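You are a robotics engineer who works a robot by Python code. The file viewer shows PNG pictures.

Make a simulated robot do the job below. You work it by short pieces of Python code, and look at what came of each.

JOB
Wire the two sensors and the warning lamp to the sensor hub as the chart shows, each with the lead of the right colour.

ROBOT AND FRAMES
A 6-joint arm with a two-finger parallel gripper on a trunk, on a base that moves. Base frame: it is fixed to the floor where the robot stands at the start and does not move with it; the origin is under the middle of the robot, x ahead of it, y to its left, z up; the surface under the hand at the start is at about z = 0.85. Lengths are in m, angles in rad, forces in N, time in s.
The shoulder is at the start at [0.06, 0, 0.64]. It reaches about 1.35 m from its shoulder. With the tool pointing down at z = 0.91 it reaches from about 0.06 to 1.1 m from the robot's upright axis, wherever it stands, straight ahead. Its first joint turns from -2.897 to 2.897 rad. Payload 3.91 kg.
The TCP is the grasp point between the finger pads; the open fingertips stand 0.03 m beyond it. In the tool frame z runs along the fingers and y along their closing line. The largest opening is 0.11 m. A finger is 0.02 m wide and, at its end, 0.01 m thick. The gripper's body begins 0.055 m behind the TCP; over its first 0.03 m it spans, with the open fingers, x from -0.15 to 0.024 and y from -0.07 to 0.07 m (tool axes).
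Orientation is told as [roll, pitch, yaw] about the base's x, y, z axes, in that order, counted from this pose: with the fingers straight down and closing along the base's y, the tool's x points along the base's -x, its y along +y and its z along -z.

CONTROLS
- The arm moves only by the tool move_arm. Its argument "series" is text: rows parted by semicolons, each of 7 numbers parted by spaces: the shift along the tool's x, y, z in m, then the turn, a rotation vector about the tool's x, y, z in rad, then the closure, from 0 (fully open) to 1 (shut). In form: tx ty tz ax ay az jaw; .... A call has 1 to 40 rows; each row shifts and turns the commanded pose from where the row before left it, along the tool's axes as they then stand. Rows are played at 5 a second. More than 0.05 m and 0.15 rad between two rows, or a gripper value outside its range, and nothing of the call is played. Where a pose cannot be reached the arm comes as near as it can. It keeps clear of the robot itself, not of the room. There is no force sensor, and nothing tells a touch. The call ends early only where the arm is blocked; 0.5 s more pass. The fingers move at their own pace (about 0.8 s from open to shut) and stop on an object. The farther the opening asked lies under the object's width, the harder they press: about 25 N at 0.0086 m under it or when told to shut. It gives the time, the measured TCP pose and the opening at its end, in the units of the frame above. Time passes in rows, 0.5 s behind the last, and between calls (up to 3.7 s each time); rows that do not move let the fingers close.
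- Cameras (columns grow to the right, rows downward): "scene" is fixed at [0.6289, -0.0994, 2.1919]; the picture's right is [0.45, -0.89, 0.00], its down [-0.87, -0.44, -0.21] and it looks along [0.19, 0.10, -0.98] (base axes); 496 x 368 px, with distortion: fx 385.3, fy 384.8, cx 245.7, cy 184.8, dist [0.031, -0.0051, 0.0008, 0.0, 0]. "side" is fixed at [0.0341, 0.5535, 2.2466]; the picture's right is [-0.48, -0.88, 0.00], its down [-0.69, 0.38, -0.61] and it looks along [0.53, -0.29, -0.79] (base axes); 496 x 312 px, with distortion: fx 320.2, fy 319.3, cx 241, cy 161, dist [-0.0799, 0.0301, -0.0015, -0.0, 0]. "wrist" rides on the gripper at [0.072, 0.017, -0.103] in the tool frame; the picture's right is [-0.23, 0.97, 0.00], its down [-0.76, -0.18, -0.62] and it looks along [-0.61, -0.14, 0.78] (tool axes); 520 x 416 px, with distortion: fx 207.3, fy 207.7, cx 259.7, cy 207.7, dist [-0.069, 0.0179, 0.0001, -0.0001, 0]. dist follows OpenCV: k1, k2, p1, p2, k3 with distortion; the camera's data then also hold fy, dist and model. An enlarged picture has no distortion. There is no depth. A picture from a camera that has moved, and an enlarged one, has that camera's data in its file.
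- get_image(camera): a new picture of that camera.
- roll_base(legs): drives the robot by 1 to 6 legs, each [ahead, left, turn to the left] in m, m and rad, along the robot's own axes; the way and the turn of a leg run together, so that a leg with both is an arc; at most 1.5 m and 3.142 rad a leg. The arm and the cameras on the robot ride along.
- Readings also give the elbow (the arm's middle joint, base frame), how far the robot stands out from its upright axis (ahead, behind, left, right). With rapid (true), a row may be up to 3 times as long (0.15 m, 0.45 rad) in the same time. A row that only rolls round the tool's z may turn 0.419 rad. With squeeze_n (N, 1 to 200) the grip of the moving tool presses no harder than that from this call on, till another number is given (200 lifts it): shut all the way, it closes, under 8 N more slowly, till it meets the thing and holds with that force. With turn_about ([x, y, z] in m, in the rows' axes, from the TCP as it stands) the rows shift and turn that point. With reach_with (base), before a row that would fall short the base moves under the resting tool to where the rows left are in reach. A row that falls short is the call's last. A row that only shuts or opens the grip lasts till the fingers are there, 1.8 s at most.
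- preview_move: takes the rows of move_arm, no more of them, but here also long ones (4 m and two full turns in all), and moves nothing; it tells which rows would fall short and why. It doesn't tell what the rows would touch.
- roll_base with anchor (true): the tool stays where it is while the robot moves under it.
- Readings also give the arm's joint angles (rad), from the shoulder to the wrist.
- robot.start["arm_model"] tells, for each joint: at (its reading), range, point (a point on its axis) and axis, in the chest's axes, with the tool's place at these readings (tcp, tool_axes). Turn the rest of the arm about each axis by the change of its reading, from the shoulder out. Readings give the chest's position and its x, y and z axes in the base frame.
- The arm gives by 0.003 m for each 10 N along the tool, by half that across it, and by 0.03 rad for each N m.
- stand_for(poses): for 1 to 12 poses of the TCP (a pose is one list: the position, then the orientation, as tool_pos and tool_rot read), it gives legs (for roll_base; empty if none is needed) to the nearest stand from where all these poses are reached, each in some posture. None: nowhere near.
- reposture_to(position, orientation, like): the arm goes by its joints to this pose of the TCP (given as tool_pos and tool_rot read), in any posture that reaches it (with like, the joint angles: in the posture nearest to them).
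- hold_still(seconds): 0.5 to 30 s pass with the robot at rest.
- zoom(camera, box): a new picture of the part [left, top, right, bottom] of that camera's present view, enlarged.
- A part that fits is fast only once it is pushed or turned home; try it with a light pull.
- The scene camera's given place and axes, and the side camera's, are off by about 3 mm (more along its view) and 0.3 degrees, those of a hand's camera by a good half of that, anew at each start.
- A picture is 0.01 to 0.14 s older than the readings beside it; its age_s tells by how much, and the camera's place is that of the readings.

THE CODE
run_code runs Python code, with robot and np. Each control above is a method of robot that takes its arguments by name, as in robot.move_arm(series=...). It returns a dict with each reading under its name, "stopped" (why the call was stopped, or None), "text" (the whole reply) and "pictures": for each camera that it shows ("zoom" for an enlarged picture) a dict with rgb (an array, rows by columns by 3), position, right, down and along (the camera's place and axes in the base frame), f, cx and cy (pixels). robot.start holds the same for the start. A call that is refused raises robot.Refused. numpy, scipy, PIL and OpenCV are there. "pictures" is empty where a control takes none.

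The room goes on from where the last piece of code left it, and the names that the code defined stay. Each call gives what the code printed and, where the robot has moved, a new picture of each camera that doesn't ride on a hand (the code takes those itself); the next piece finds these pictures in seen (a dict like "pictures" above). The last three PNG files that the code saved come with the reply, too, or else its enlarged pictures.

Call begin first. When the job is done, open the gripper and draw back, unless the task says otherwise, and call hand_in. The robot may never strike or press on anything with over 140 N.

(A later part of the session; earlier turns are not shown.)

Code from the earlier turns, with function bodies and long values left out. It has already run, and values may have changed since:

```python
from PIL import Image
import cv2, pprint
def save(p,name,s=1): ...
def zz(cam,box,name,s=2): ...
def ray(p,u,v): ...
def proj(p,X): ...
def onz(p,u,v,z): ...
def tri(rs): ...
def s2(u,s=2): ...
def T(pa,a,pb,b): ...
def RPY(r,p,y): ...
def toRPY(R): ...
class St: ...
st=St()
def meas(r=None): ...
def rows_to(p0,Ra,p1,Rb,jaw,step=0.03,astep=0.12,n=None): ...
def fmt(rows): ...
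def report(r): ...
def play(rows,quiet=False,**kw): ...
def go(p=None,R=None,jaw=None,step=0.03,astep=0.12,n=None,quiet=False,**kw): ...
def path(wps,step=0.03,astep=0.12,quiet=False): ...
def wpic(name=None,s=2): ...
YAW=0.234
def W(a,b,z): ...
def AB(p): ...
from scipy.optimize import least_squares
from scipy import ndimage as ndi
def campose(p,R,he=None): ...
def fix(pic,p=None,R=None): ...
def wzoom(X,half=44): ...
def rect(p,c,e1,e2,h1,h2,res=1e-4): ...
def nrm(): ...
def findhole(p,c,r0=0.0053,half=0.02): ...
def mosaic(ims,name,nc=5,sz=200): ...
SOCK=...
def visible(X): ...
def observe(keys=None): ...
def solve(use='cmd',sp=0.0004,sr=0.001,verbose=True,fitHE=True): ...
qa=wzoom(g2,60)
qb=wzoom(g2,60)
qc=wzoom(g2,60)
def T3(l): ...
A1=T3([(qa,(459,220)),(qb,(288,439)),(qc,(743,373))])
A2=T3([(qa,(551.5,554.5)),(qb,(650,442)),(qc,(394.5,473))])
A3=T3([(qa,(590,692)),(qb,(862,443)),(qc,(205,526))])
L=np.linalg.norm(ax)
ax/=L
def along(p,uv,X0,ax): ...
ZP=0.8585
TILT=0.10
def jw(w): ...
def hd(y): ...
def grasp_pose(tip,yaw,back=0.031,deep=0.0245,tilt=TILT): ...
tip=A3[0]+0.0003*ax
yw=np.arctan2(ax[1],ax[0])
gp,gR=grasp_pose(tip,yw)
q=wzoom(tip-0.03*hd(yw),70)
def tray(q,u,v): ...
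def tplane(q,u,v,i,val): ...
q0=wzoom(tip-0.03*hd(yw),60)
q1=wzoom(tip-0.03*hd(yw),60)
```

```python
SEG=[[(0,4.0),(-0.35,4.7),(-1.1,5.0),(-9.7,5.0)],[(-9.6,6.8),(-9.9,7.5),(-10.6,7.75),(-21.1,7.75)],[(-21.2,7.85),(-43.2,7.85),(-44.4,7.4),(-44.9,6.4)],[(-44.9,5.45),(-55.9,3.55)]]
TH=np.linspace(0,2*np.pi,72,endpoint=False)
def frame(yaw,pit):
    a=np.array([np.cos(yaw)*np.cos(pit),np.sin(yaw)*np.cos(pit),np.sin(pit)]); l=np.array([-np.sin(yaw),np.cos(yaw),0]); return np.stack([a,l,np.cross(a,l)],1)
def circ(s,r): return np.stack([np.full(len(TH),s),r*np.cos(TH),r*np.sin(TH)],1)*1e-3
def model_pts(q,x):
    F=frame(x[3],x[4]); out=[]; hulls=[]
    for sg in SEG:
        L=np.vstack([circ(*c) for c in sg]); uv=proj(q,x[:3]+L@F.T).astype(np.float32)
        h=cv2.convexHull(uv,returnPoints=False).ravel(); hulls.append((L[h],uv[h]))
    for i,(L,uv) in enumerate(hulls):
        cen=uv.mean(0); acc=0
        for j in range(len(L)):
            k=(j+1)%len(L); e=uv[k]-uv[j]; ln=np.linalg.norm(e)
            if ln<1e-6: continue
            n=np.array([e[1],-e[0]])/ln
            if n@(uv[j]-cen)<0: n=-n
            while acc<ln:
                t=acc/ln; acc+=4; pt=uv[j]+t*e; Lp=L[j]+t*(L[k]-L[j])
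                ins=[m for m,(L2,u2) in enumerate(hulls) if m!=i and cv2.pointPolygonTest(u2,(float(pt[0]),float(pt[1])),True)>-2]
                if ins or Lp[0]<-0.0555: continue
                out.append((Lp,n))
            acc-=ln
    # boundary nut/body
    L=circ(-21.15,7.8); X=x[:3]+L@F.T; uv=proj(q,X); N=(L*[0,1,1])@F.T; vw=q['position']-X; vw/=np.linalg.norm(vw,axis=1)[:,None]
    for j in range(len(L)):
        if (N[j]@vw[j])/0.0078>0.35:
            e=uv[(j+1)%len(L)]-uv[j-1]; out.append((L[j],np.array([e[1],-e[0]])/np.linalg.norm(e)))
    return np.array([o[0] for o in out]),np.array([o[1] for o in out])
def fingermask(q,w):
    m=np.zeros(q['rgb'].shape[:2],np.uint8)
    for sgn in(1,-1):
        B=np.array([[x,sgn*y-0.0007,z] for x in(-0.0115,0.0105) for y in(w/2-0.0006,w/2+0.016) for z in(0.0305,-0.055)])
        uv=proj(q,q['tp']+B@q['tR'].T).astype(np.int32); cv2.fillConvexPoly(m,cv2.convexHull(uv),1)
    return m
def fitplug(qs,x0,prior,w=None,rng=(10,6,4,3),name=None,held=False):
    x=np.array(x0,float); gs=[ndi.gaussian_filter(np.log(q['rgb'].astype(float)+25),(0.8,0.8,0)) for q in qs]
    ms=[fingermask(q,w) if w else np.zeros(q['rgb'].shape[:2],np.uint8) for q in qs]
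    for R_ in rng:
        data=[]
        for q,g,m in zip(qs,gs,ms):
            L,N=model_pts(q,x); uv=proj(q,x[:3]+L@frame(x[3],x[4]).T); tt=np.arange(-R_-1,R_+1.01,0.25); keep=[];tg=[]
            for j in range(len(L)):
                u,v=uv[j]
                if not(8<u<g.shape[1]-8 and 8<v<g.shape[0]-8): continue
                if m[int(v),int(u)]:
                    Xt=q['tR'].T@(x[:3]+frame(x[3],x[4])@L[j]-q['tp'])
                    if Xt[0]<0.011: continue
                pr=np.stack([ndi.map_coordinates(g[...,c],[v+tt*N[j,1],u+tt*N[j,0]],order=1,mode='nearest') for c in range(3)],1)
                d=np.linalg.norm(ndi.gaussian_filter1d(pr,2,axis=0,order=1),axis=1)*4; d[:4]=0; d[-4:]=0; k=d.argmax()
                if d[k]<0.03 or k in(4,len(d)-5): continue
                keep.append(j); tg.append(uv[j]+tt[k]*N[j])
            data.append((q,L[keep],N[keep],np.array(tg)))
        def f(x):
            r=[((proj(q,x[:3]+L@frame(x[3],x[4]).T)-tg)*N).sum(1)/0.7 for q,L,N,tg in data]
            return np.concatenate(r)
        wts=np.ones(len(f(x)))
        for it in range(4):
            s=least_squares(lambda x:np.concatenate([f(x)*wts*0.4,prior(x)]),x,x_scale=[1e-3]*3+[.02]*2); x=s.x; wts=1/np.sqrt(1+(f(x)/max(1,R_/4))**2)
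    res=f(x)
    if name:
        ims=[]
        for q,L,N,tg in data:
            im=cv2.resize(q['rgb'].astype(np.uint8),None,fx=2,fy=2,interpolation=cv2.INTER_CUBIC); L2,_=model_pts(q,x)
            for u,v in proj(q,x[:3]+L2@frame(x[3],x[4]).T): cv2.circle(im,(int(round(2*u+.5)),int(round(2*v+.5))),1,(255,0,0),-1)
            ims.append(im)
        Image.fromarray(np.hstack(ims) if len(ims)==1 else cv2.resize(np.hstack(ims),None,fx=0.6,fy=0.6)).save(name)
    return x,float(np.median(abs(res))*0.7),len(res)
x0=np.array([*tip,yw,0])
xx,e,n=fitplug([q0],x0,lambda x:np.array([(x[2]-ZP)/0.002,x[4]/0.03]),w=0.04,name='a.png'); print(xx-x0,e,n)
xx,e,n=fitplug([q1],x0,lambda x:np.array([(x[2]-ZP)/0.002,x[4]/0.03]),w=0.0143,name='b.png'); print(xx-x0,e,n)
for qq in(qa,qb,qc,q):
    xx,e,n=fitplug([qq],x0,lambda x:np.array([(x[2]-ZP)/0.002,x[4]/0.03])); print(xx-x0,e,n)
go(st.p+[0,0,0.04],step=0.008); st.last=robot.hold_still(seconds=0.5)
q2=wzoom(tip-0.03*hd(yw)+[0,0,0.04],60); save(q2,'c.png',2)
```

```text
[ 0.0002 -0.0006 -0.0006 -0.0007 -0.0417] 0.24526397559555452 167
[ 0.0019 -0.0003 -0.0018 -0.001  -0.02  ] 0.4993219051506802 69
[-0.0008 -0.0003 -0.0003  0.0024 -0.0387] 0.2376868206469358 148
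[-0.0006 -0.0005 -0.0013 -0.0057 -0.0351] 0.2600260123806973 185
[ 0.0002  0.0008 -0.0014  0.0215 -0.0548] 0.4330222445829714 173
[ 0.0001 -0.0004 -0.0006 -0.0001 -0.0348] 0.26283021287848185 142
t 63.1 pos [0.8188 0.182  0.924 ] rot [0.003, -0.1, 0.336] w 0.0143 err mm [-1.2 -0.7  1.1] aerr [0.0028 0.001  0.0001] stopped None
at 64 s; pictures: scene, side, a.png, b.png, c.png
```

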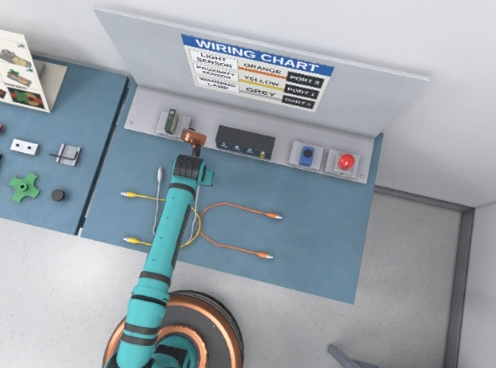

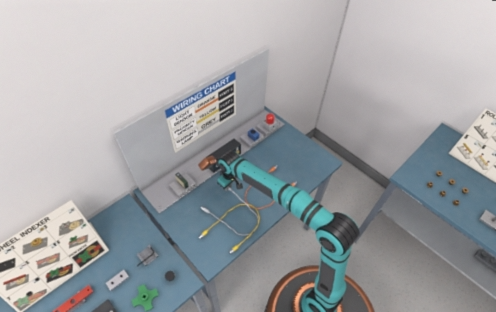

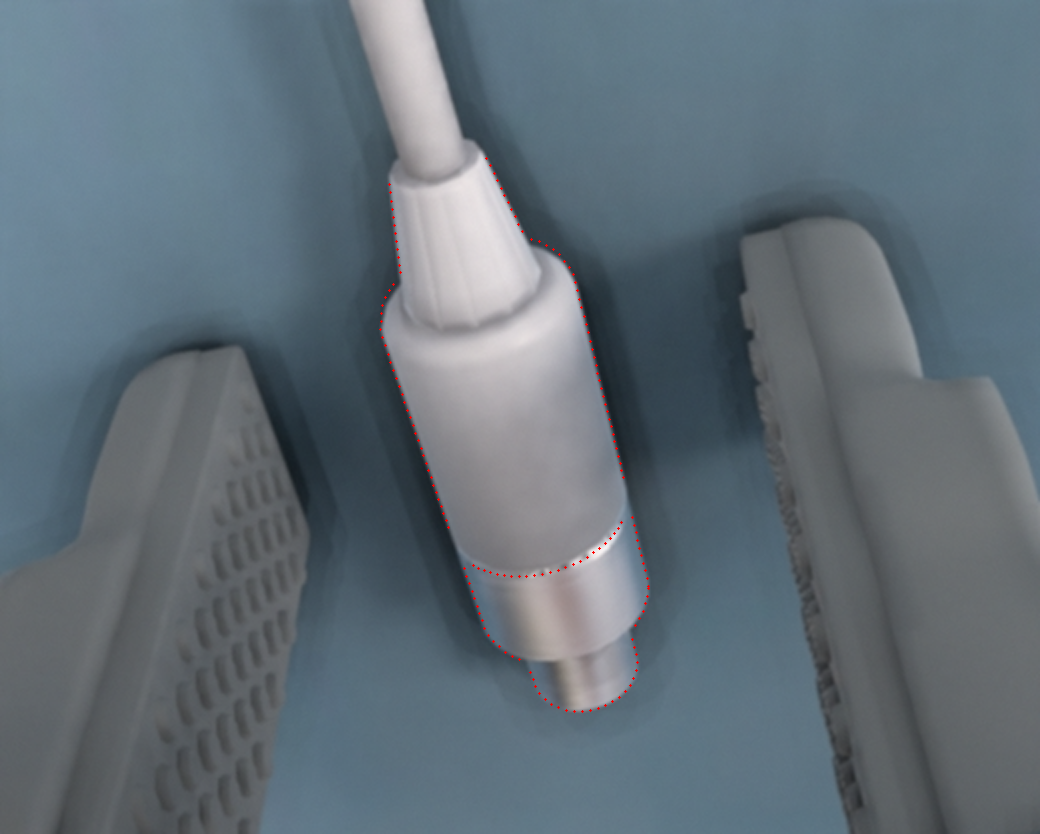

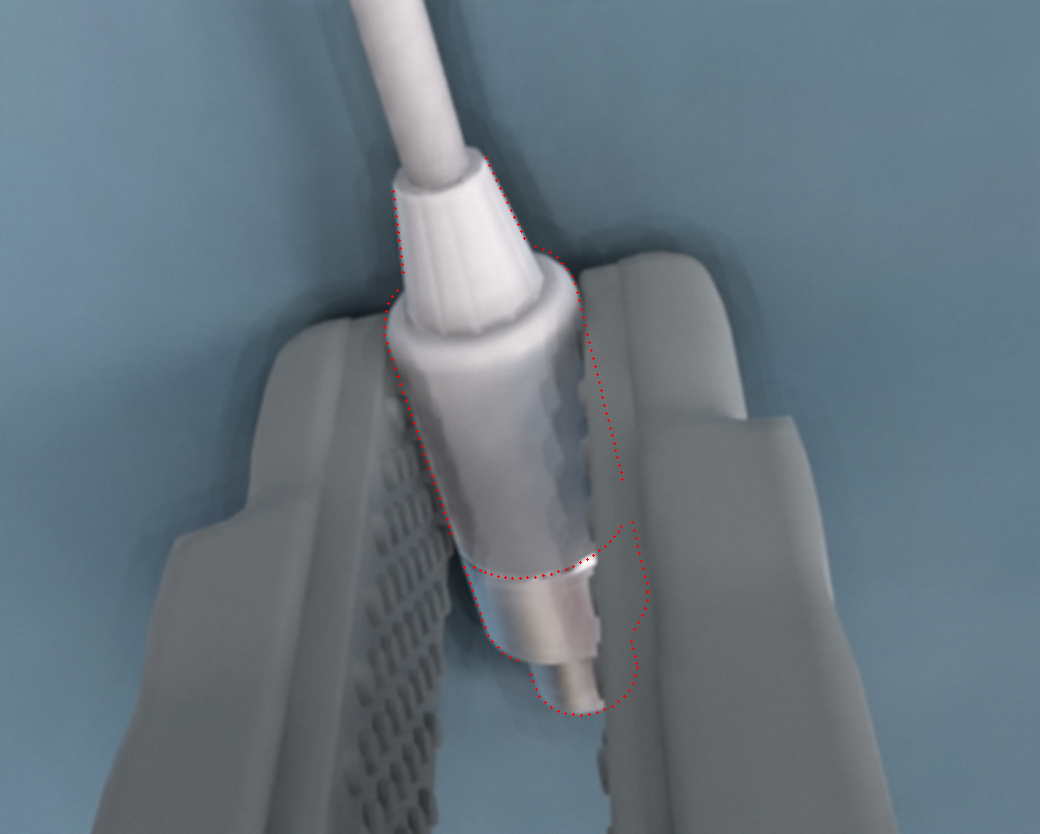

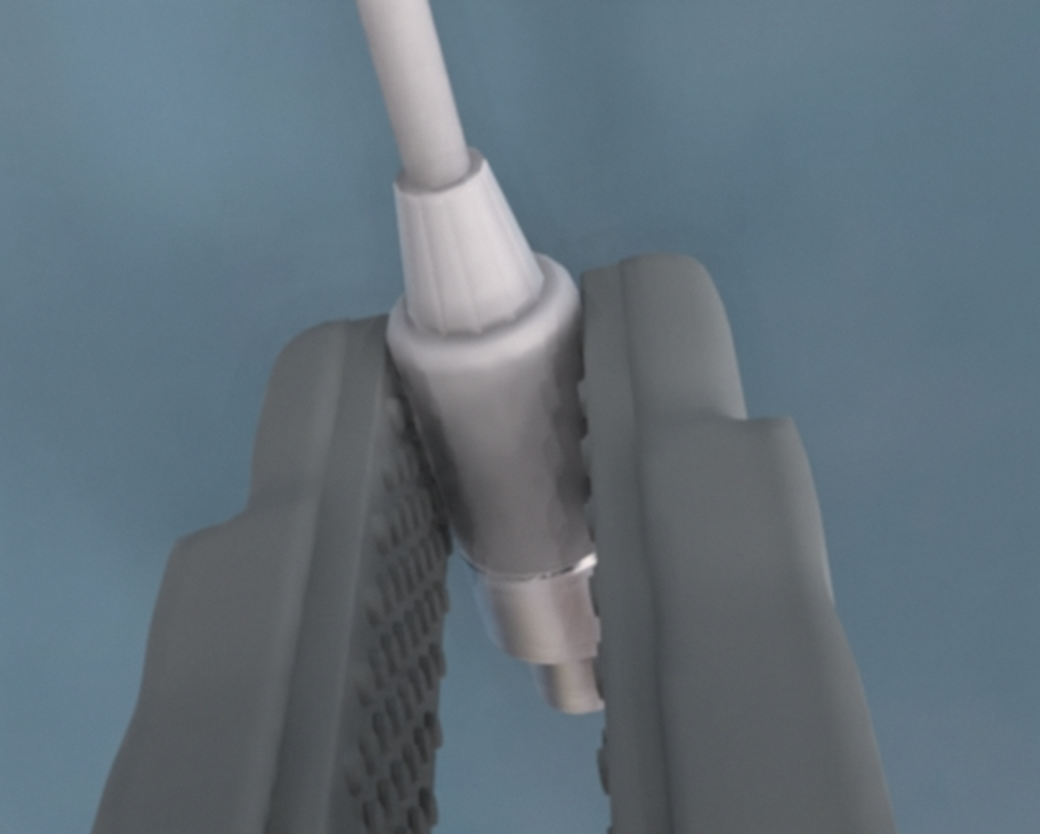

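```python
SEG[2]=[(-21.2,7.85),(-42.8,7.85),(-44.1,7.3),(-44.7,6.2)]
_mp=model_pts
def model_pts(q,x):
    L0,N0=_mp(q,x); F=frame(x[3],x[4]); out=list(zip(L0,N0))
    back=(q['position']-x[:3])@F[:,0]<-0.075
    if back:
        for s_,r_,lim in[(-55.9,3.55,0.2),(-10.1,7.62,0.5)]:
            L=circ(s_,r_); X=x[:3]+L@F.T; uv=proj(q,X); N=(L*[0,1,1])@F.T; vw=q['position']-X; vw/=np.linalg.norm(vw,axis=1)[:,None]
            for j in range(0,len(L),2):
                if (N[j]@vw[j])/(r_*1e-3)>lim:
                    e=uv[(j+1)%len(L)]-uv[j-1]; out.append((L[j],np.array([e[1],-e[0]])/np.linalg.norm(e)))
    return np.array([o[0] for o in out]),np.array([o[1] for o in out])
def totool(q,x): return q['tR'].T@(x[:3]-q['tp']),q['tR'].T@frame(x[3],x[4])[:,0]
def fromtool(p,R,tt,at):
    a=R@at; return np.array([*(p+R@tt),np.arctan2(a[1],a[0]),np.arcsin(a[2])])
def showt(tt,at): return 'tip %s mm axis %s graspz %.2f'%(np.round(tt*1e3,2),np.round(at,4),(tt[2]+at[2]*(-tt[0]/at[0]))*1e3)
xx,e,n=fitplug([q0],x0,lambda x:np.array([(x[2]-ZP)/0.002,x[4]/0.05]),w=0.04); tt0,at0=totool(q0,xx); print('open',showt(tt0,at0),e,n)
def fitheld(q,tt,at,zsd=0.0003,name=None,rng=(6,4,3)):
    z0=tt[2]+at[2]*(-tt[0]/at[0])
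    def prior(x):
        t,a=totool(q,x); return np.array([(t[2]+a[2]*(-t[0]/a[0])-z0)/zsd,(a[2]-at[2])/0.02,a[1]/0.01])
    x,e,n=fitplug([q],fromtool(q['tp'],q['tR'],tt,at),prior,w=0.0143,name=name,rng=rng); t,a=totool(q,x); print('held',showt(t,a),round(e,2),n); return t,a
fitheld(q1,tt0,at0); TT,AT=fitheld(q2,tt0,at0,name='a.png'); fitheld(q2,tt0,at0,zsd=0.003)
def ins_pose(S,d,TT,AT,db=0,dz=0):
    # pose with plug axis level along the row normal, tip d beyond the face
    tilt=np.arcsin(AT[2]); R=RPY(0,-tilt,YAW-0.002)
    return S+W(d,db,dz)-R@TT,R
p_,R_=ins_pose(SOCK['lamp'],-0.03,TT,AT)
print(AB(p_),toRPY(R_))
path([(W(0.86,-0.08,0.935),RPY(0,-0.1,YAW-0.1)),(W(0.875,-0.25,0.935),RPY(0,-0.1,YAW-0.3))],step=0.015)
```

```text
open tip [-30.69  -0.62  28.17] mm axis [-0.9906 -0.      0.1366] graspz 23.94 0.2620915094121249 191
held tip [-31.33  -0.66  28.45] mm axis [-0.9902 -0.0027  0.1394] graspz 24.04 0.27 88
held tip [-31.46  -0.15  28.34] mm axis [-0.9908  0.0074  0.1354] graspz 24.04 0.5 83
held tip [-32.07  -0.33  29.19] mm axis [-0.9918  0.0074  0.1272] graspz 25.08 0.47 84
[ 0.9141 -0.4812  0.927 ] [-0.     -0.1358  0.232 ]
t 68.1 pos [ 0.9078 -0.04    0.9358] rot [-0.001, -0.094, -0.068] w 0.0143 err mm [-1.3  0.3  0.8] aerr [-0.0006  0.0061 -0.0021] stopped None
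at 68 s; pictures: scene, side, a.png
```

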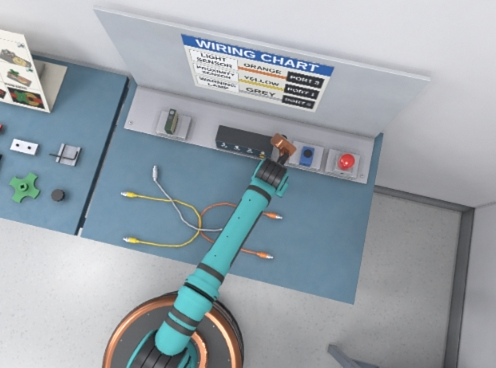

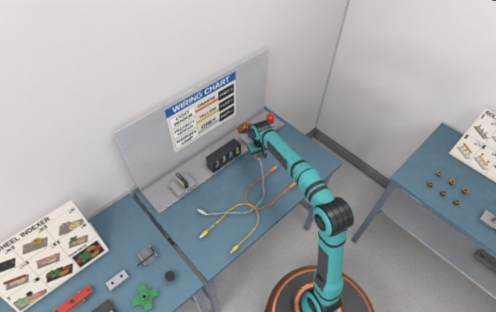

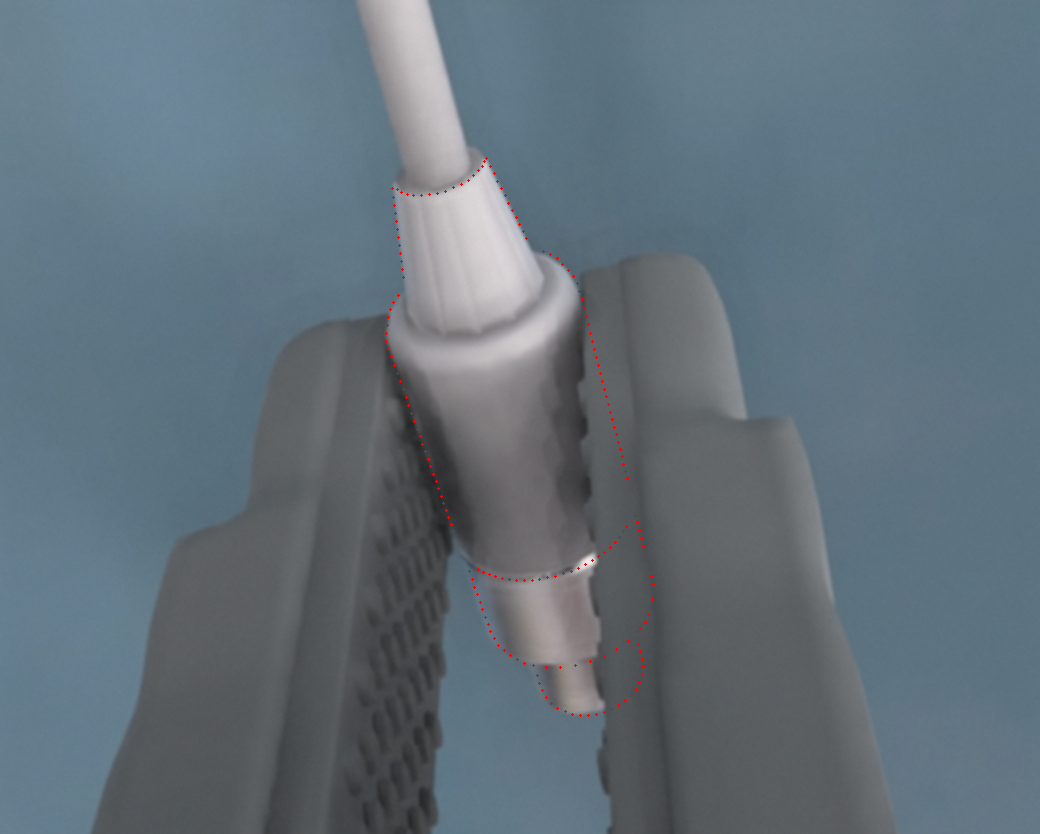

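```python
def fitheld(q,tt,at,zsd=0.0003,name=None,rng=(6,4,3),ysd=0.00007):
    z0=tt[2]+at[2]*(-tt[0]/at[0])
    def prior(x):
        t,a=totool(q,x); return np.array([(t[2]+a[2]*(-t[0]/a[0])-z0)/zsd,(a[2]-at[2])/0.02,a[1]/0.003,(t[1]+0.00065)/ysd])
    x,e,n=fitplug([q],fromtool(q['tp'],q['tR'],tt,at),prior,w=0.0143,name=name,rng=rng); t,a=totool(q,x); print('held',showt(t,a),round(e,2),n); return t,a
TT,AT=fitheld(q1,tt0,at0)
p_,R_=ins_pose(SOCK['lamp'],-0.015,TT,AT)
path([(W(0.895,-0.44,0.93),RPY(0,-0.12,YAW-0.15)),(p_-W(0.015,0,0),R_),(p_,R_)],step=0.015)
st.last=robot.hold_still(seconds=0.7); report(st.last)
def heldpic(half=60): return wzoom(st.p+st.R@np.array([-0.008,0,0.026]),half)
q=heldpic(); t_,a_=fitheld(q,TT,AT,name='a.png')
```

```text
held tip [-31.39  -0.64  28.43] mm axis [-0.9905 -0.0017  0.1372] graspz 24.08 0.28 87
t 72.3 pos [ 1.015  -0.2534  0.9266] rot [-0.002, -0.141, 0.231] w 0.0143 err mm [-0.2 -1.2 -0.5] aerr [-0.0012 -0.0038 -0.0013] stopped None
t 73.0 pos [ 1.015  -0.2534  0.9264] rot [-0.002, -0.141, 0.229] w 0.0143 err mm [-0.2 -1.2 -0.7] aerr [-0.0012 -0.0038 -0.0033] stopped None
held tip [-31.6   -0.64  28.39] mm axis [-0.9913 -0.0019  0.1319] graspz 24.19 0.38 86
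at 73 s; pictures: scene, side, a.png
```

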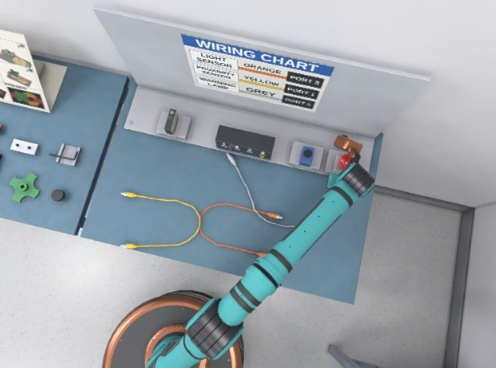

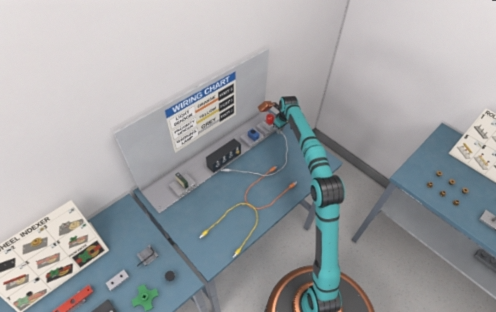

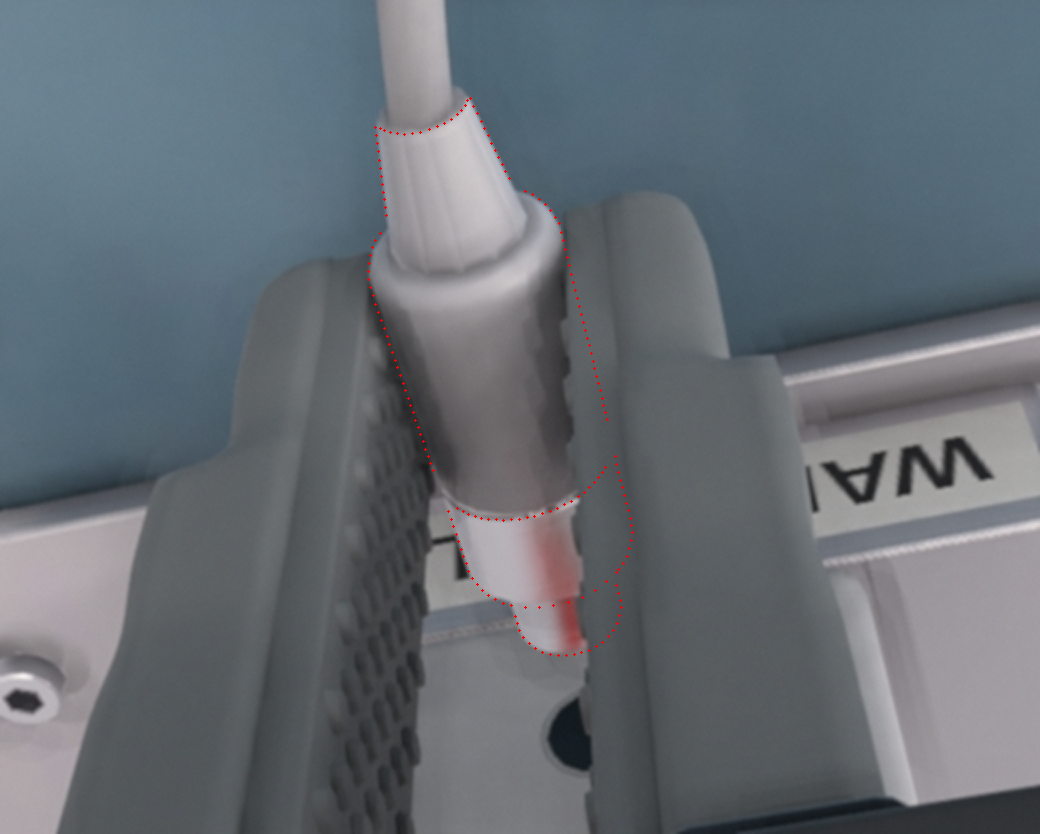

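```python
def plugmask(q,tt,at):
    x=fromtool(q['tp'],q['tR'],tt,at); F=frame(x[3],x[4]); m=np.zeros(q['rgb'].shape[:2],np.uint8)
    for sg in SEG:
        uv=proj(q,x[:3]+np.vstack([circ(*c) for c in sg])@F.T).astype(np.int32); cv2.fillConvexPoly(m,cv2.convexHull(uv),1)
    return m
def arcfit(q,S,tt,at,r=0.0053,name=None,srch=0.003):
    m=cv2.dilate(fingermask(q,0.0143)|plugmask(q,tt,at),np.ones((7,7),np.uint8))
    e1=-W(0,1,0); e2=np.array([0,0,-1.]); res=1e-4; half=0.012
    im=rect(q,S,e1,e2,half,half,res); mm=rect(dict(q,rgb=m*255),S,e1,e2,half,half,res)>60
    g=ndi.gaussian_filter(np.log(im.astype(float).mean(2)+20),1.5); th=np.linspace(0,2*np.pi,90,endpoint=False); cs,sn=np.cos(th),np.sin(th); rp=r/res; c=half/res
    best=None; k=int(srch/res)
    for x in np.arange(c-k,c+k+1,2):
        for y in np.arange(c-k,c+k+1,2):
            io=(np.round(y+(rp+4)*sn).astype(int),np.round(x+(rp+4)*cs).astype(int)); ii=(np.round(y+(rp-4)*sn).astype(int),np.round(x+(rp-4)*cs).astype(int))
            ok=~(mm[io]|mm[ii]); sc=((g[io]-g[ii])*ok).sum()
            if best is None or sc>best[0]: best=(sc,x,y)
    _,x,y=best
    for it in range(2):
        rr=np.arange(rp-7,rp+7,0.25); Pp=[]
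        for a,b in zip(cs,sn):
            if mm[int(y+rp*b),int(x+rp*a)]: continue
            v=ndi.map_coordinates(g,[y+rr*b,x+rr*a],order=1); d=ndi.gaussian_filter1d(v,4,order=1); k=d.argmax(); Pp.append((x+rr[k]*a,y+rr[k]*b))
        Pp=np.array(Pp); s=least_squares(lambda z:np.hypot(Pp[:,0]-z[0],Pp[:,1]-z[1])-rp,[x,y],loss='soft_l1',f_scale=0.7); x,y=s.x
    X=S+(x*res-half)*e1+(y*res-half)*e2
    rfree=least_squares(lambda z:np.hypot(Pp[:,0]-z[0],Pp[:,1]-z[1])-z[2],[x,y,rp],loss='soft_l1',f_scale=0.7).x[2]*res
    tipw=q['tp']+q['tR']@tt
    print('hole',AB(X),'n',len(Pp),'rfree %.2f'%(rfree*1e3),'tip-hole mm',np.round(AB(tipw-X)*1e3,2))
    im=cv2.resize(im,None,fx=2,fy=2); cv2.circle(im,(int(2*x),int(2*y)),int(2*rp),(255,0,0),1)
    for u,v in Pp: cv2.circle(im,(int(2*u),int(2*v)),1,(0,255,0),-1)
    if name: Image.fromarray(im).save(name)
    return X,im
S=SOCK['lamp'].copy()
def sockpic(S,half=44): return wzoom(0.5*(S+st.p+st.R@TT),half)
q=sockpic(S); X,im1=arcfit(q,S,TT,AT)
p0=st.p.copy()
go(p0+W(0,0.007,0)); st.last=robot.hold_still(seconds=0.7); q=sockpic(S); X2,im2=arcfit(q,S,TT,AT); save(q,'b.png',2)
go(p0+W(-0.035,0.007,0)); st.last=robot.hold_still(seconds=0.7); q=sockpic(S); X3,im3=arcfit(q,S,TT,AT)
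go(p0+W(0.005,0.007,0.04)); st.last=robot.hold_still(seconds=0.7); q=sockpic(S); save(q,'c.png',2)
mosaic([im1,im2,im3],'a.png',3,400)
```

```text
hole [ 0.9791 -0.4816  0.9047] n 13 rfree 4.70 tip-hole mm [-15.     0.17  -1.5 ]
t 73.6 pos [ 1.0121 -0.2469  0.9266] rot [-0.004, -0.141, 0.231] w 0.0143 err mm [-1.5 -1.5 -0.5] aerr [-0.0031 -0.0042 -0.0016] stopped None
hole [ 0.9791 -0.4813  0.9046] n 56 rfree 5.19 tip-hole mm [-15.     6.84  -1.41]
t 75.5 pos [ 0.979  -0.2539  0.9276] rot [-0.002, -0.141, 0.231] w 0.0143 err mm [-0.5 -0.4  0.5] aerr [-0.0012 -0.0038 -0.0013] stopped None
hole [ 0.9791 -0.4838  0.9001] n 34 rfree 6.47 tip-hole mm [-50.     9.42   3.16]
t 77.2 pos [ 1.0172 -0.2453  0.9672] rot [-0.001, -0.138, 0.23] w 0.0143 err mm [-1.3 -1.1  0.1] aerr [-0.0009 -0.0006 -0.0021] stopped None
at 78 s; pictures: scene, side, b.png, c.png, a.png
```

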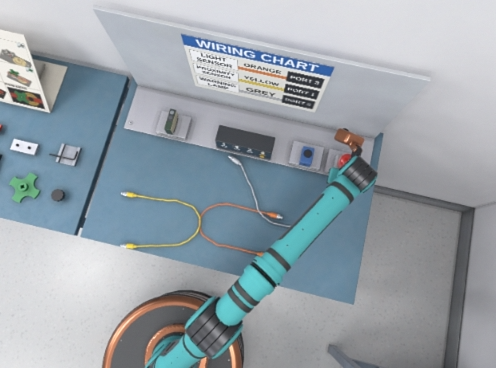

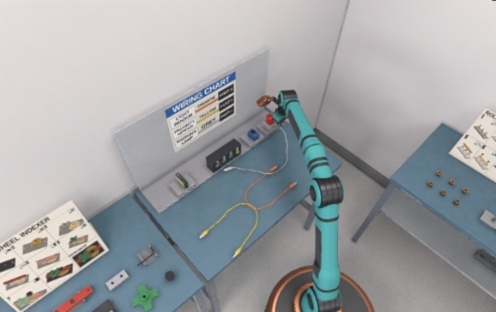

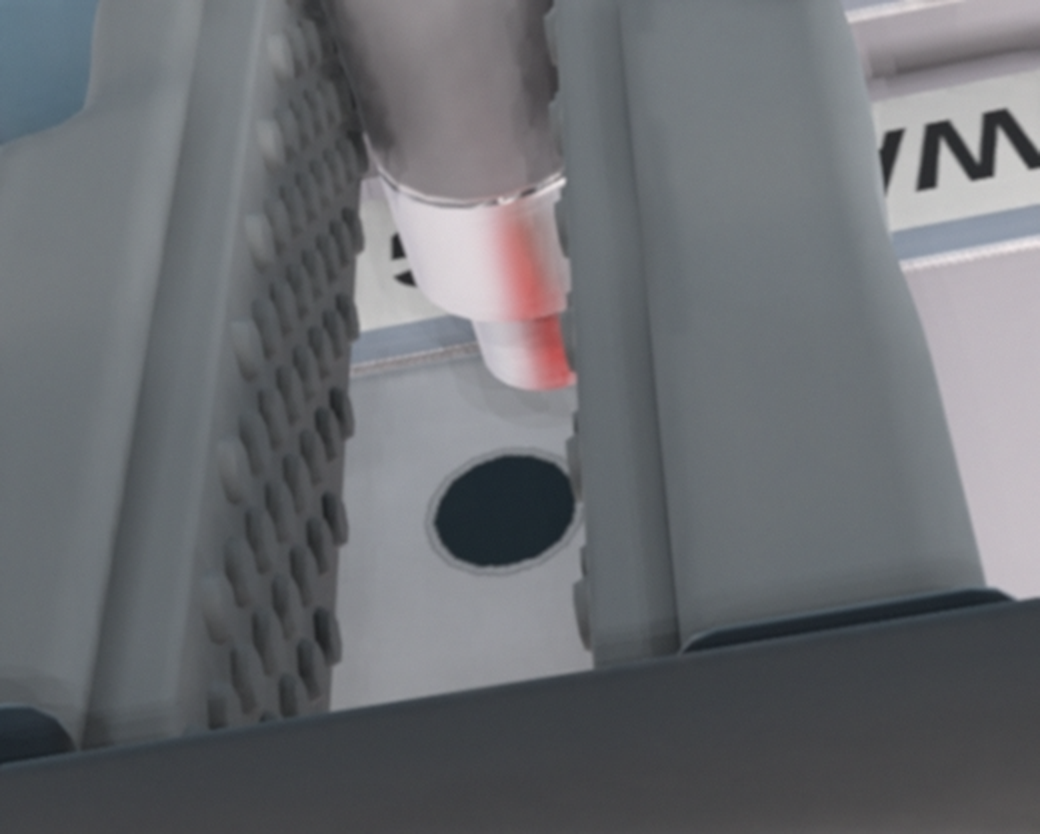

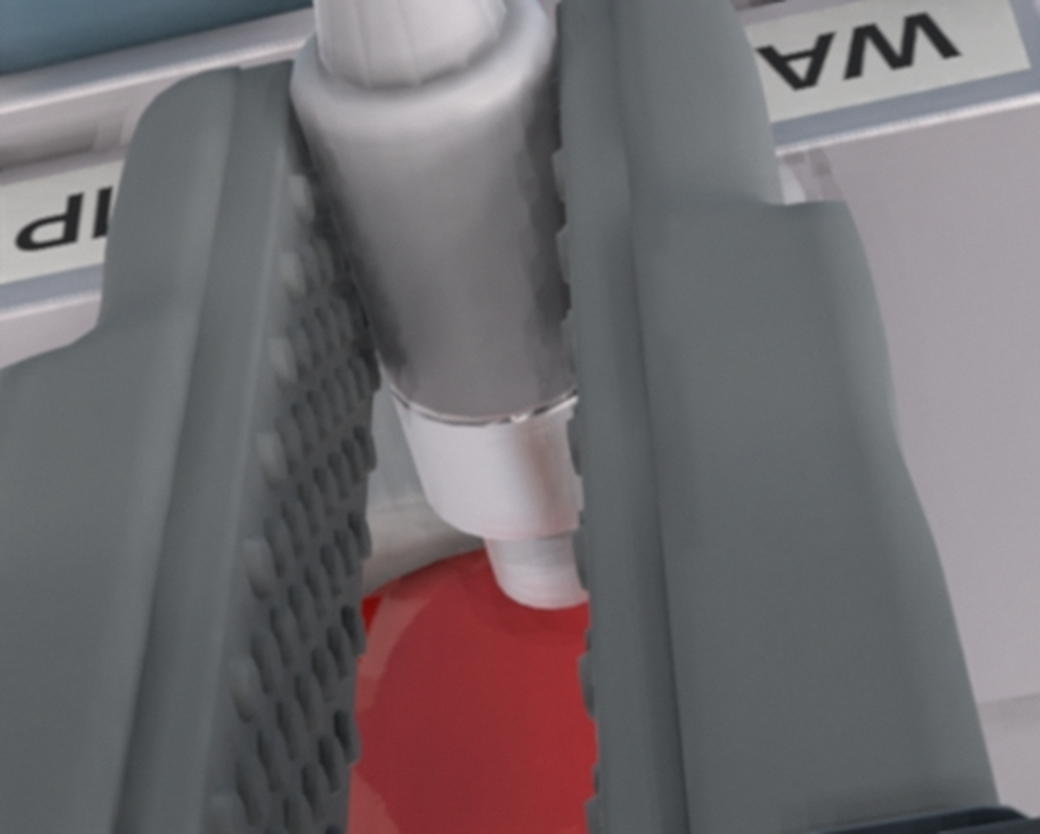

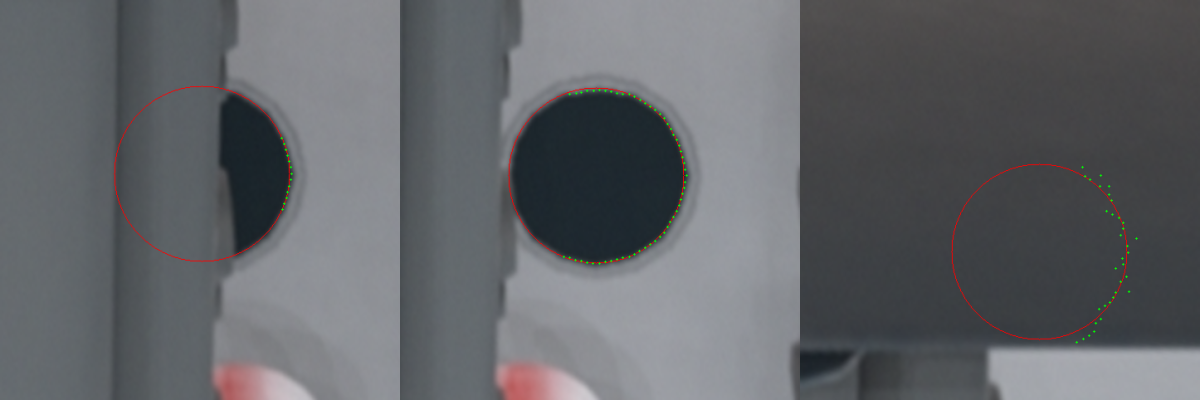

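```python
def fingermask(q,w):
    m=np.zeros(q['rgb'].shape[:2],np.uint8)
    for sgn in(1,-1):
        B=np.array([[x,sgn*y-0.0007,z] for x in(-0.0108,0.0098) for y in(w/2+0.0002,w/2+0.016) for z in(0.0305,-0.055)])
        uv=proj(q,q['tp']+B@q['tR'].T).astype(np.int32); cv2.fillConvexPoly(m,cv2.convexHull(uv),1)
    B=np.array([[x,y,-0.0555] for x in(0.0255,-0.03) for y in(-0.06,0.06)])
    uv=proj(q,q['tp']+B@q['tR'].T).astype(np.int32); cv2.fillConvexPoly(m,cv2.convexHull(uv),1)
    return m
S=W(0.980,-0.4814,0.9037)
go(p0+W(0,0.007,0))
ims=[];log=[]
for d in(-0.008,-0.004,-0.002,-0.001,0,0.001,0.002,0.003,0.004):
    p_,R_=ins_pose(S,d,TT,AT,db=0.009); go(p_,R_,step=0.003,quiet=True); st.last=robot.hold_still(seconds=0.5)
    print('d',d,'meas-cmd',np.round(AB(meas()[0]-st.p)*1e3,1),st.last['tool_rot'])
    q=sockpic(S); X,im=arcfit(q,S,TT,AT); ims.append(im); log.append(X[2])
    if len(log)>2 and log[-1]-np.mean(log[:2])>0.0011: break
mosaic(ims,'a.png',5,200); save(q,'b.png',2)
```

```text
t 78.9 pos [ 1.0131 -0.2464  0.9271] rot [-0.001, -0.138, 0.23] w 0.0143 err mm [-0.5 -1.   0. ] aerr [-0.0009 -0.0006 -0.0021] stopped None
d -0.008 meas-cmd [-0.8  0.9 -0.8] [-0.001, -0.138, 0.23]
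hole [ 0.98   -0.4824  0.9034] n 90 rfree 5.30 tip-hole mm [-8.    9.96  0.3 ]
d -0.004 meas-cmd [ 0.3 -0.2  1. ] [-0.001, -0.138, 0.23]
hole [ 0.98   -0.4819  0.9025] n 62 rfree 5.30 tip-hole mm [-4.    9.49  1.24]
d -0.002 meas-cmd [-0.3 -1.1 -0.8] [-0.001, -0.138, 0.23]
hole [ 0.98   -0.4819  0.9037] n 55 rfree 5.27 tip-hole mm [-2.    9.47  0.02]
d -0.001 meas-cmd [-0.7 -1.2 -0.5] [-0.001, -0.138, 0.23]
hole [ 0.98   -0.4816  0.9038] n 49 rfree 5.25 tip-hole mm [-1.    9.24 -0.11]
d 0 meas-cmd [-0.9 -1.3  0.6] [-0.001, -0.138, 0.23]
hole [ 0.98   -0.4818  0.903 ] n 38 rfree 5.26 tip-hole mm [-0.    9.43  0.65]
d 0.001 meas-cmd [-1.4 -1.4  0.9] [-0.001, -0.138, 0.23]
hole [ 0.98   -0.4816  0.9033] n 35 rfree 5.23 tip-hole mm [1.   9.17 0.4 ]
d 0.002 meas-cmd [-0.8 -1.   0.8] [-0.001, -0.138, 0.23]
hole [ 0.98   -0.4818  0.9036] n 31 rfree 5.25 tip-hole mm [2.   9.38 0.14]
d 0.003 meas-cmd [-2.6 -1.2  0. ] [-0.001, -0.138, 0.23]
hole [ 0.98   -0.4815  0.9038] n 29 rfree 5.22 tip-hole mm [ 3.    9.1  -0.13]
d 0.004 meas-cmd [-3.2 -1.3  0.4] [0.001, -0.135, 0.231]
hole [ 0.98   -0.4812  0.9042] n 28 rfree 5.17 tip-hole mm [ 4.    8.85 -0.5 ]
at 88 s; pictures: scene, side, a.png, b.png
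```

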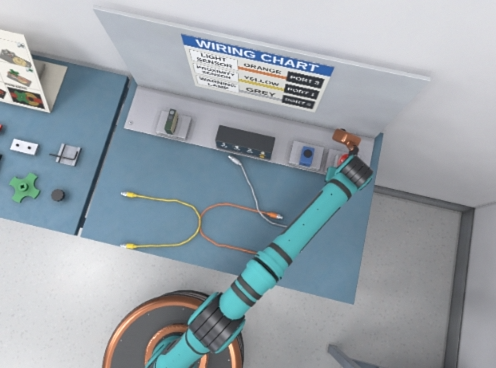

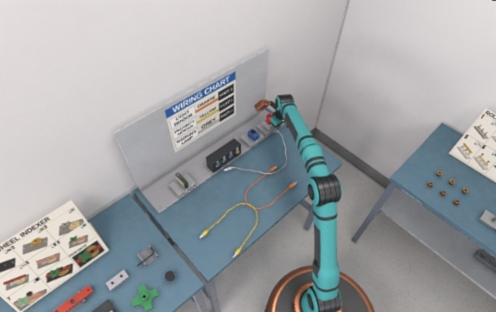

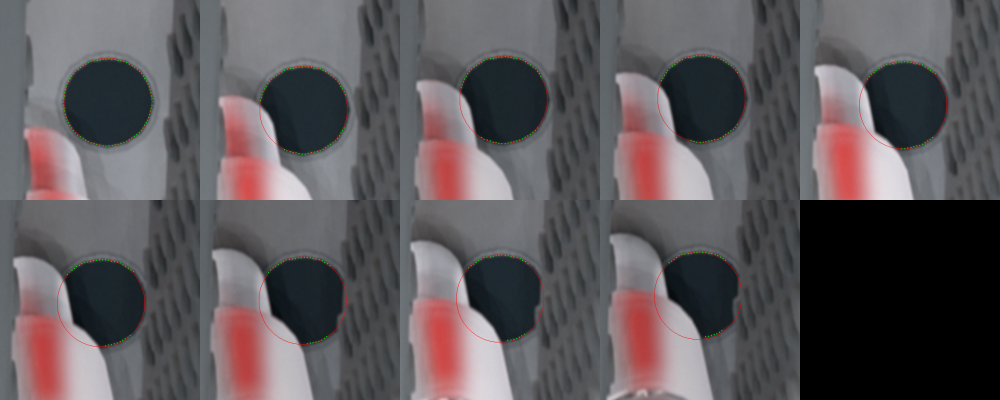

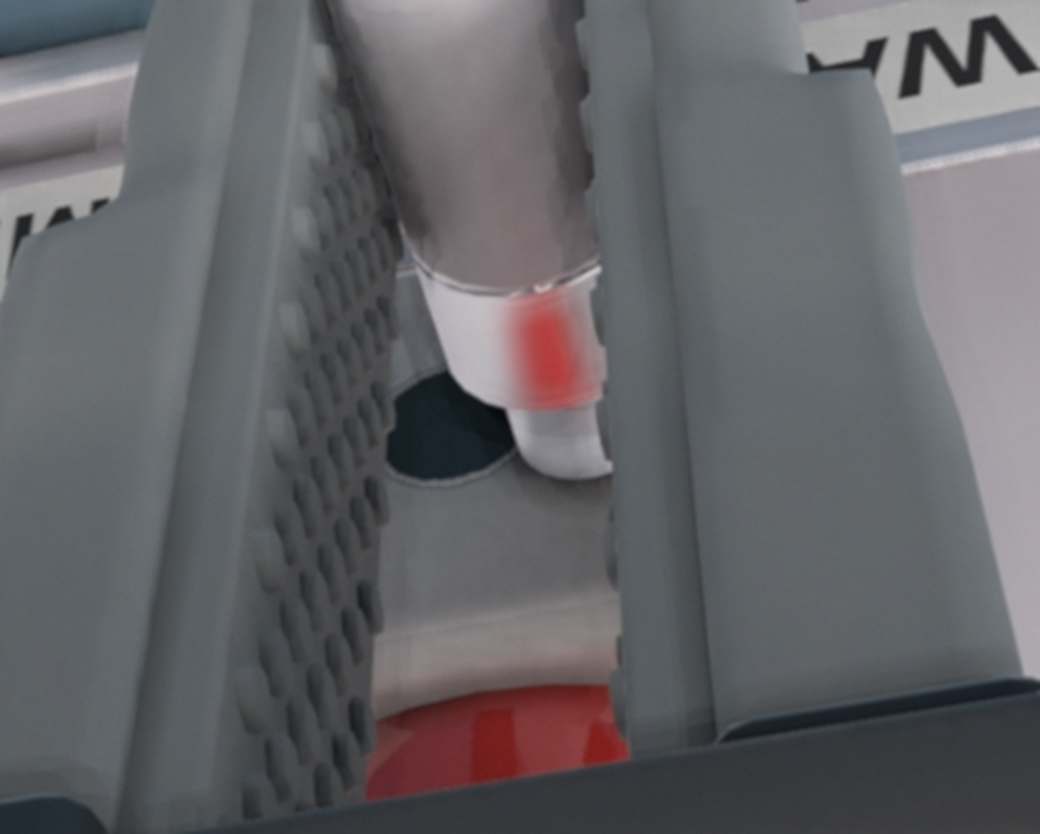

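```python
p_,R_=ins_pose(S,-0.003,TT,AT,db=0.009); go(p_,R_,step=0.003,quiet=True)
S=W(0.982,-0.4817,0.9013)
ims=[]
def stepto(d,db=0,dz=0,fit=True,step=0.003):
    global q
    p_,R_=ins_pose(S,d,TT,AT,db=db,dz=dz); go(p_,R_,step=step,quiet=True); st.last=robot.hold_still(seconds=0.5)
    print('d %.1f'%(d*1e3),'meas-cmd',np.round(AB(meas()[0]-st.p)*1e3,1),st.last['tool_rot'],st.last['grip_width'])
    q=sockpic(S)
    if fit:
        X,im=arcfit(q,S,TT,AT); ims.append(im); return X
stepto(-0.008,0.004); stepto(-0.006); stepto(-0.003)
mosaic(ims,'a.png',3,330); save(q,'b.png',2)
qh=heldpic(); t_,a_=fitheld(qh,TT,AT)
```

```text
d -8.0 meas-cmd [-0.6 -0.3 -0.1] [0.0, -0.139, 0.229] 0.0143
hole [ 0.982  -0.4828  0.9017] n 51 rfree 5.31 tip-hole mm [-8.    5.05 -0.4 ]
d -6.0 meas-cmd [ 0.2 -0.4  1.1] [0.0, -0.139, 0.229] 0.0143
hole [ 0.982  -0.4825  0.9008] n 27 rfree 5.26 tip-hole mm [-6.    0.84  0.46]
d -3.0 meas-cmd [-0.6 -0.8  0.8] [0.0, -0.139, 0.229] 0.0143
hole [ 0.982  -0.4829  0.9012] n 27 rfree 5.21 tip-hole mm [-3.    1.19  0.06]
held tip [-31.58  -0.65  28.34] mm axis [-0.9914 -0.0027  0.1311] graspz 24.17 0.42 93
at 93 s; pictures: scene, side, a.png, b.png
```

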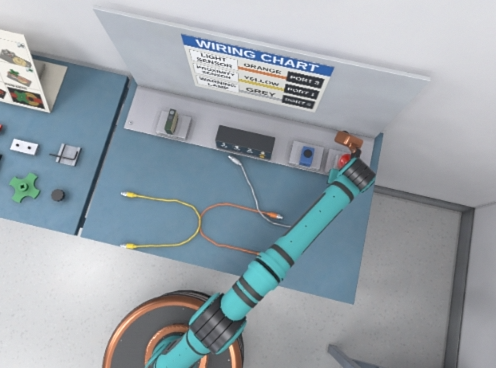

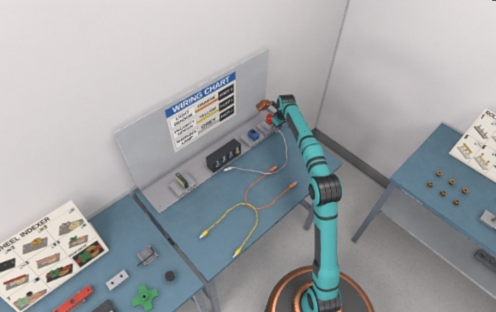

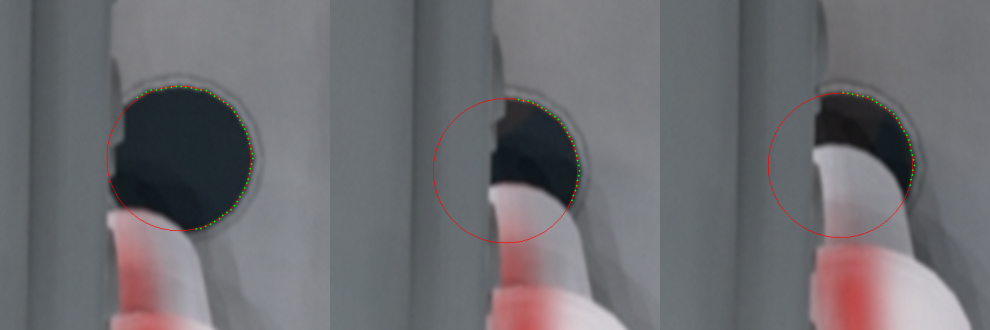

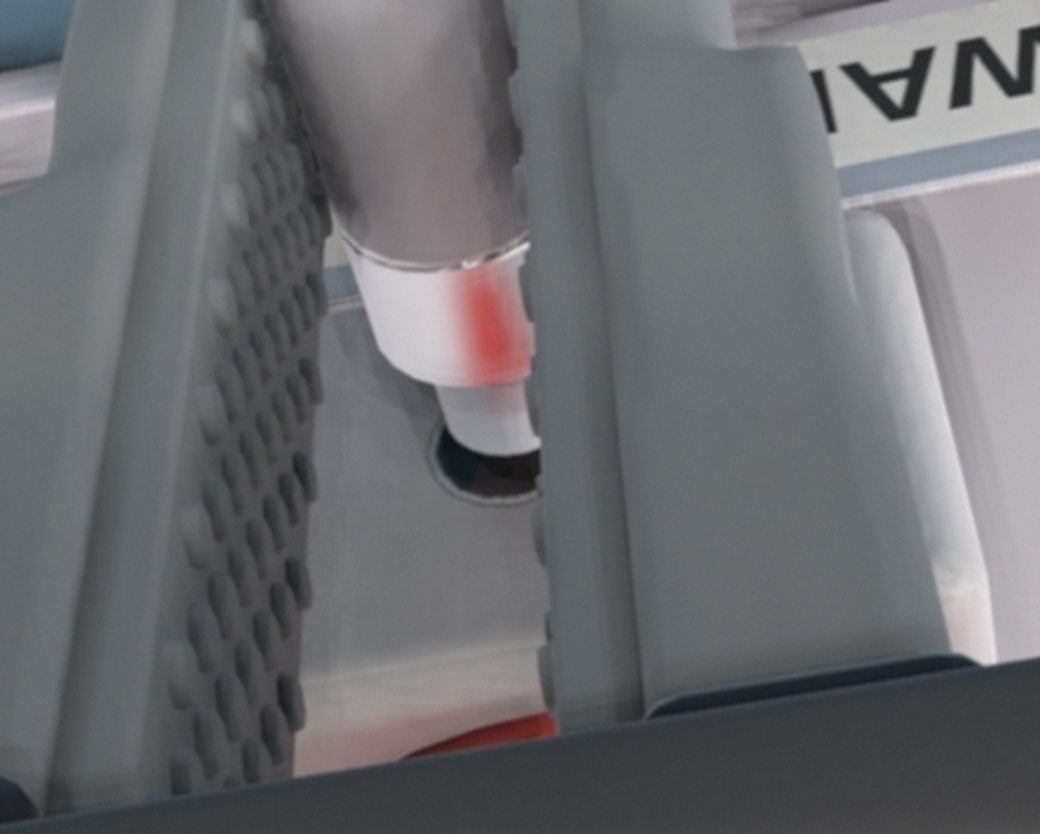

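```python
S=W(0.982,-0.4828,0.9012); ims=[]
stepto(-0.002); stepto(0.0)
raw=[q['rgb']]
for d in(0.002,0.004,0.006):
    stepto(d,fit=False); raw.append(q['rgb'])
    if AB(meas()[0]-st.p)[0]<-0.003: break
mosaic(ims,'a.png',2,330); mosaic(raw,'b.png',2,520)
```

```text
d -2.0 meas-cmd [-1.4  0.2 -0.4] [0.0, -0.139, 0.229] 0.0143
hole [ 0.982  -0.4829  0.9011] n 20 rfree 5.11 tip-hole mm [-2.    0.06  0.1 ]
d 0.0 meas-cmd [-0.1 -1.5 -0.1] [0.0, -0.139, 0.229] 0.0143
hole [ 0.982  -0.4829  0.9017] n 19 rfree 5.38 tip-hole mm [ 0.    0.09 -0.51]
d 2.0 meas-cmd [-0.7 -0.1 -0.4] [0.0, -0.138, 0.23] 0.0143
d 4.0 meas-cmd [-0.9 -0.6  0.2] [0.0, -0.136, 0.23] 0.0143
d 6.0 meas-cmd [-1.4 -0.4 -0.5] [0.002, -0.132, 0.232] 0.0143
at 99 s; pictures: scene, side, a.png, b.png
```

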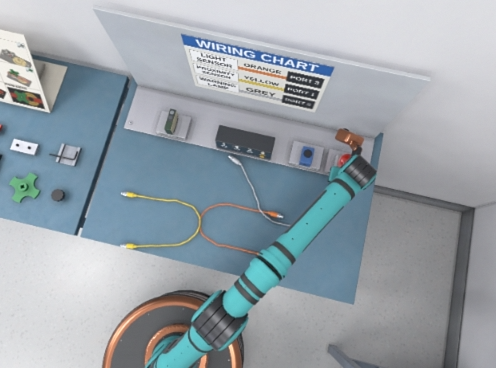

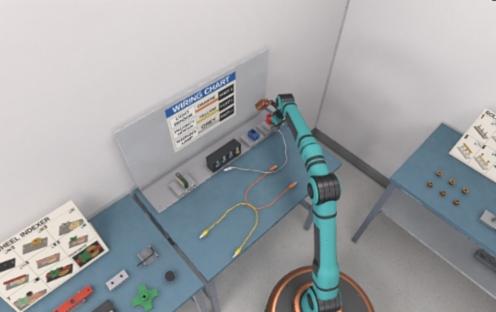

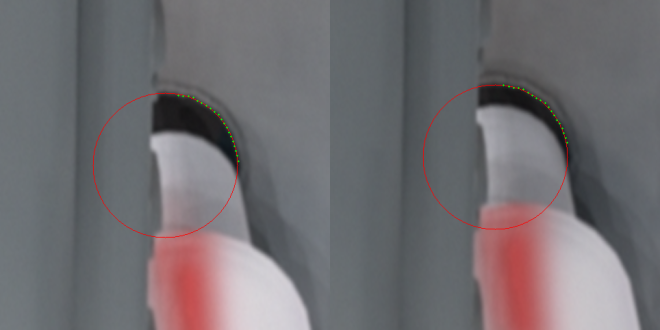

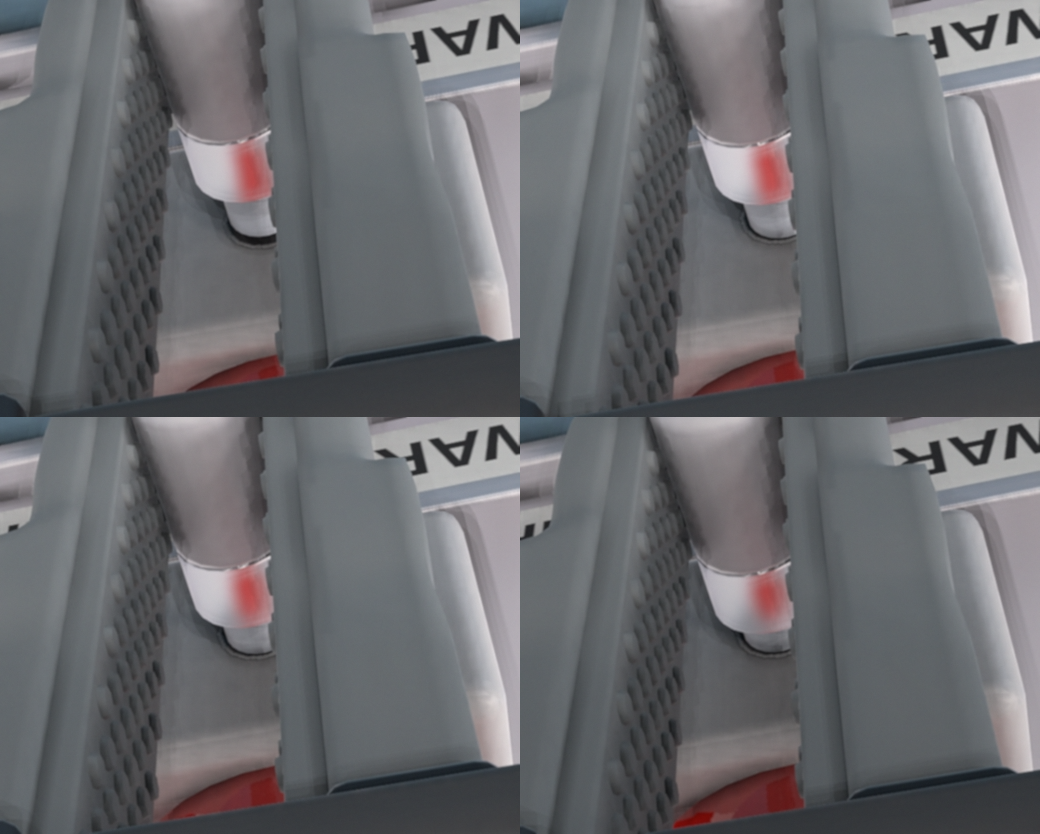

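```python
raw=[]
for d in(0.008,0.010,0.0115,0.013):
    stepto(d,fit=False); raw.append(q['rgb'])
    if AB(meas()[0]-st.p)[0]<-0.005: break
mosaic(raw,'b.png',2,520)
qh=heldpic(); t_,a_=fitheld(qh,TT,AT)
```

```text
d 8.0 meas-cmd [-3.4 -0.3  0.5] [0.0, -0.129, 0.232] 0.0143
d 10.0 meas-cmd [-4.3  0.7  1.2] [0.003, -0.126, 0.232] 0.0143
d 11.5 meas-cmd [-4.1 -1.9 -0.6] [0.001, -0.127, 0.231] 0.0143
d 13.0 meas-cmd [-4.1 -0.1  0.3] [0.002, -0.131, 0.231] 0.0143
held tip [-31.6   -0.64  28.34] mm axis [-0.9914 -0.0026  0.1306] graspz 24.17 0.44 84
at 103 s; pictures: scene, side, b.png
```

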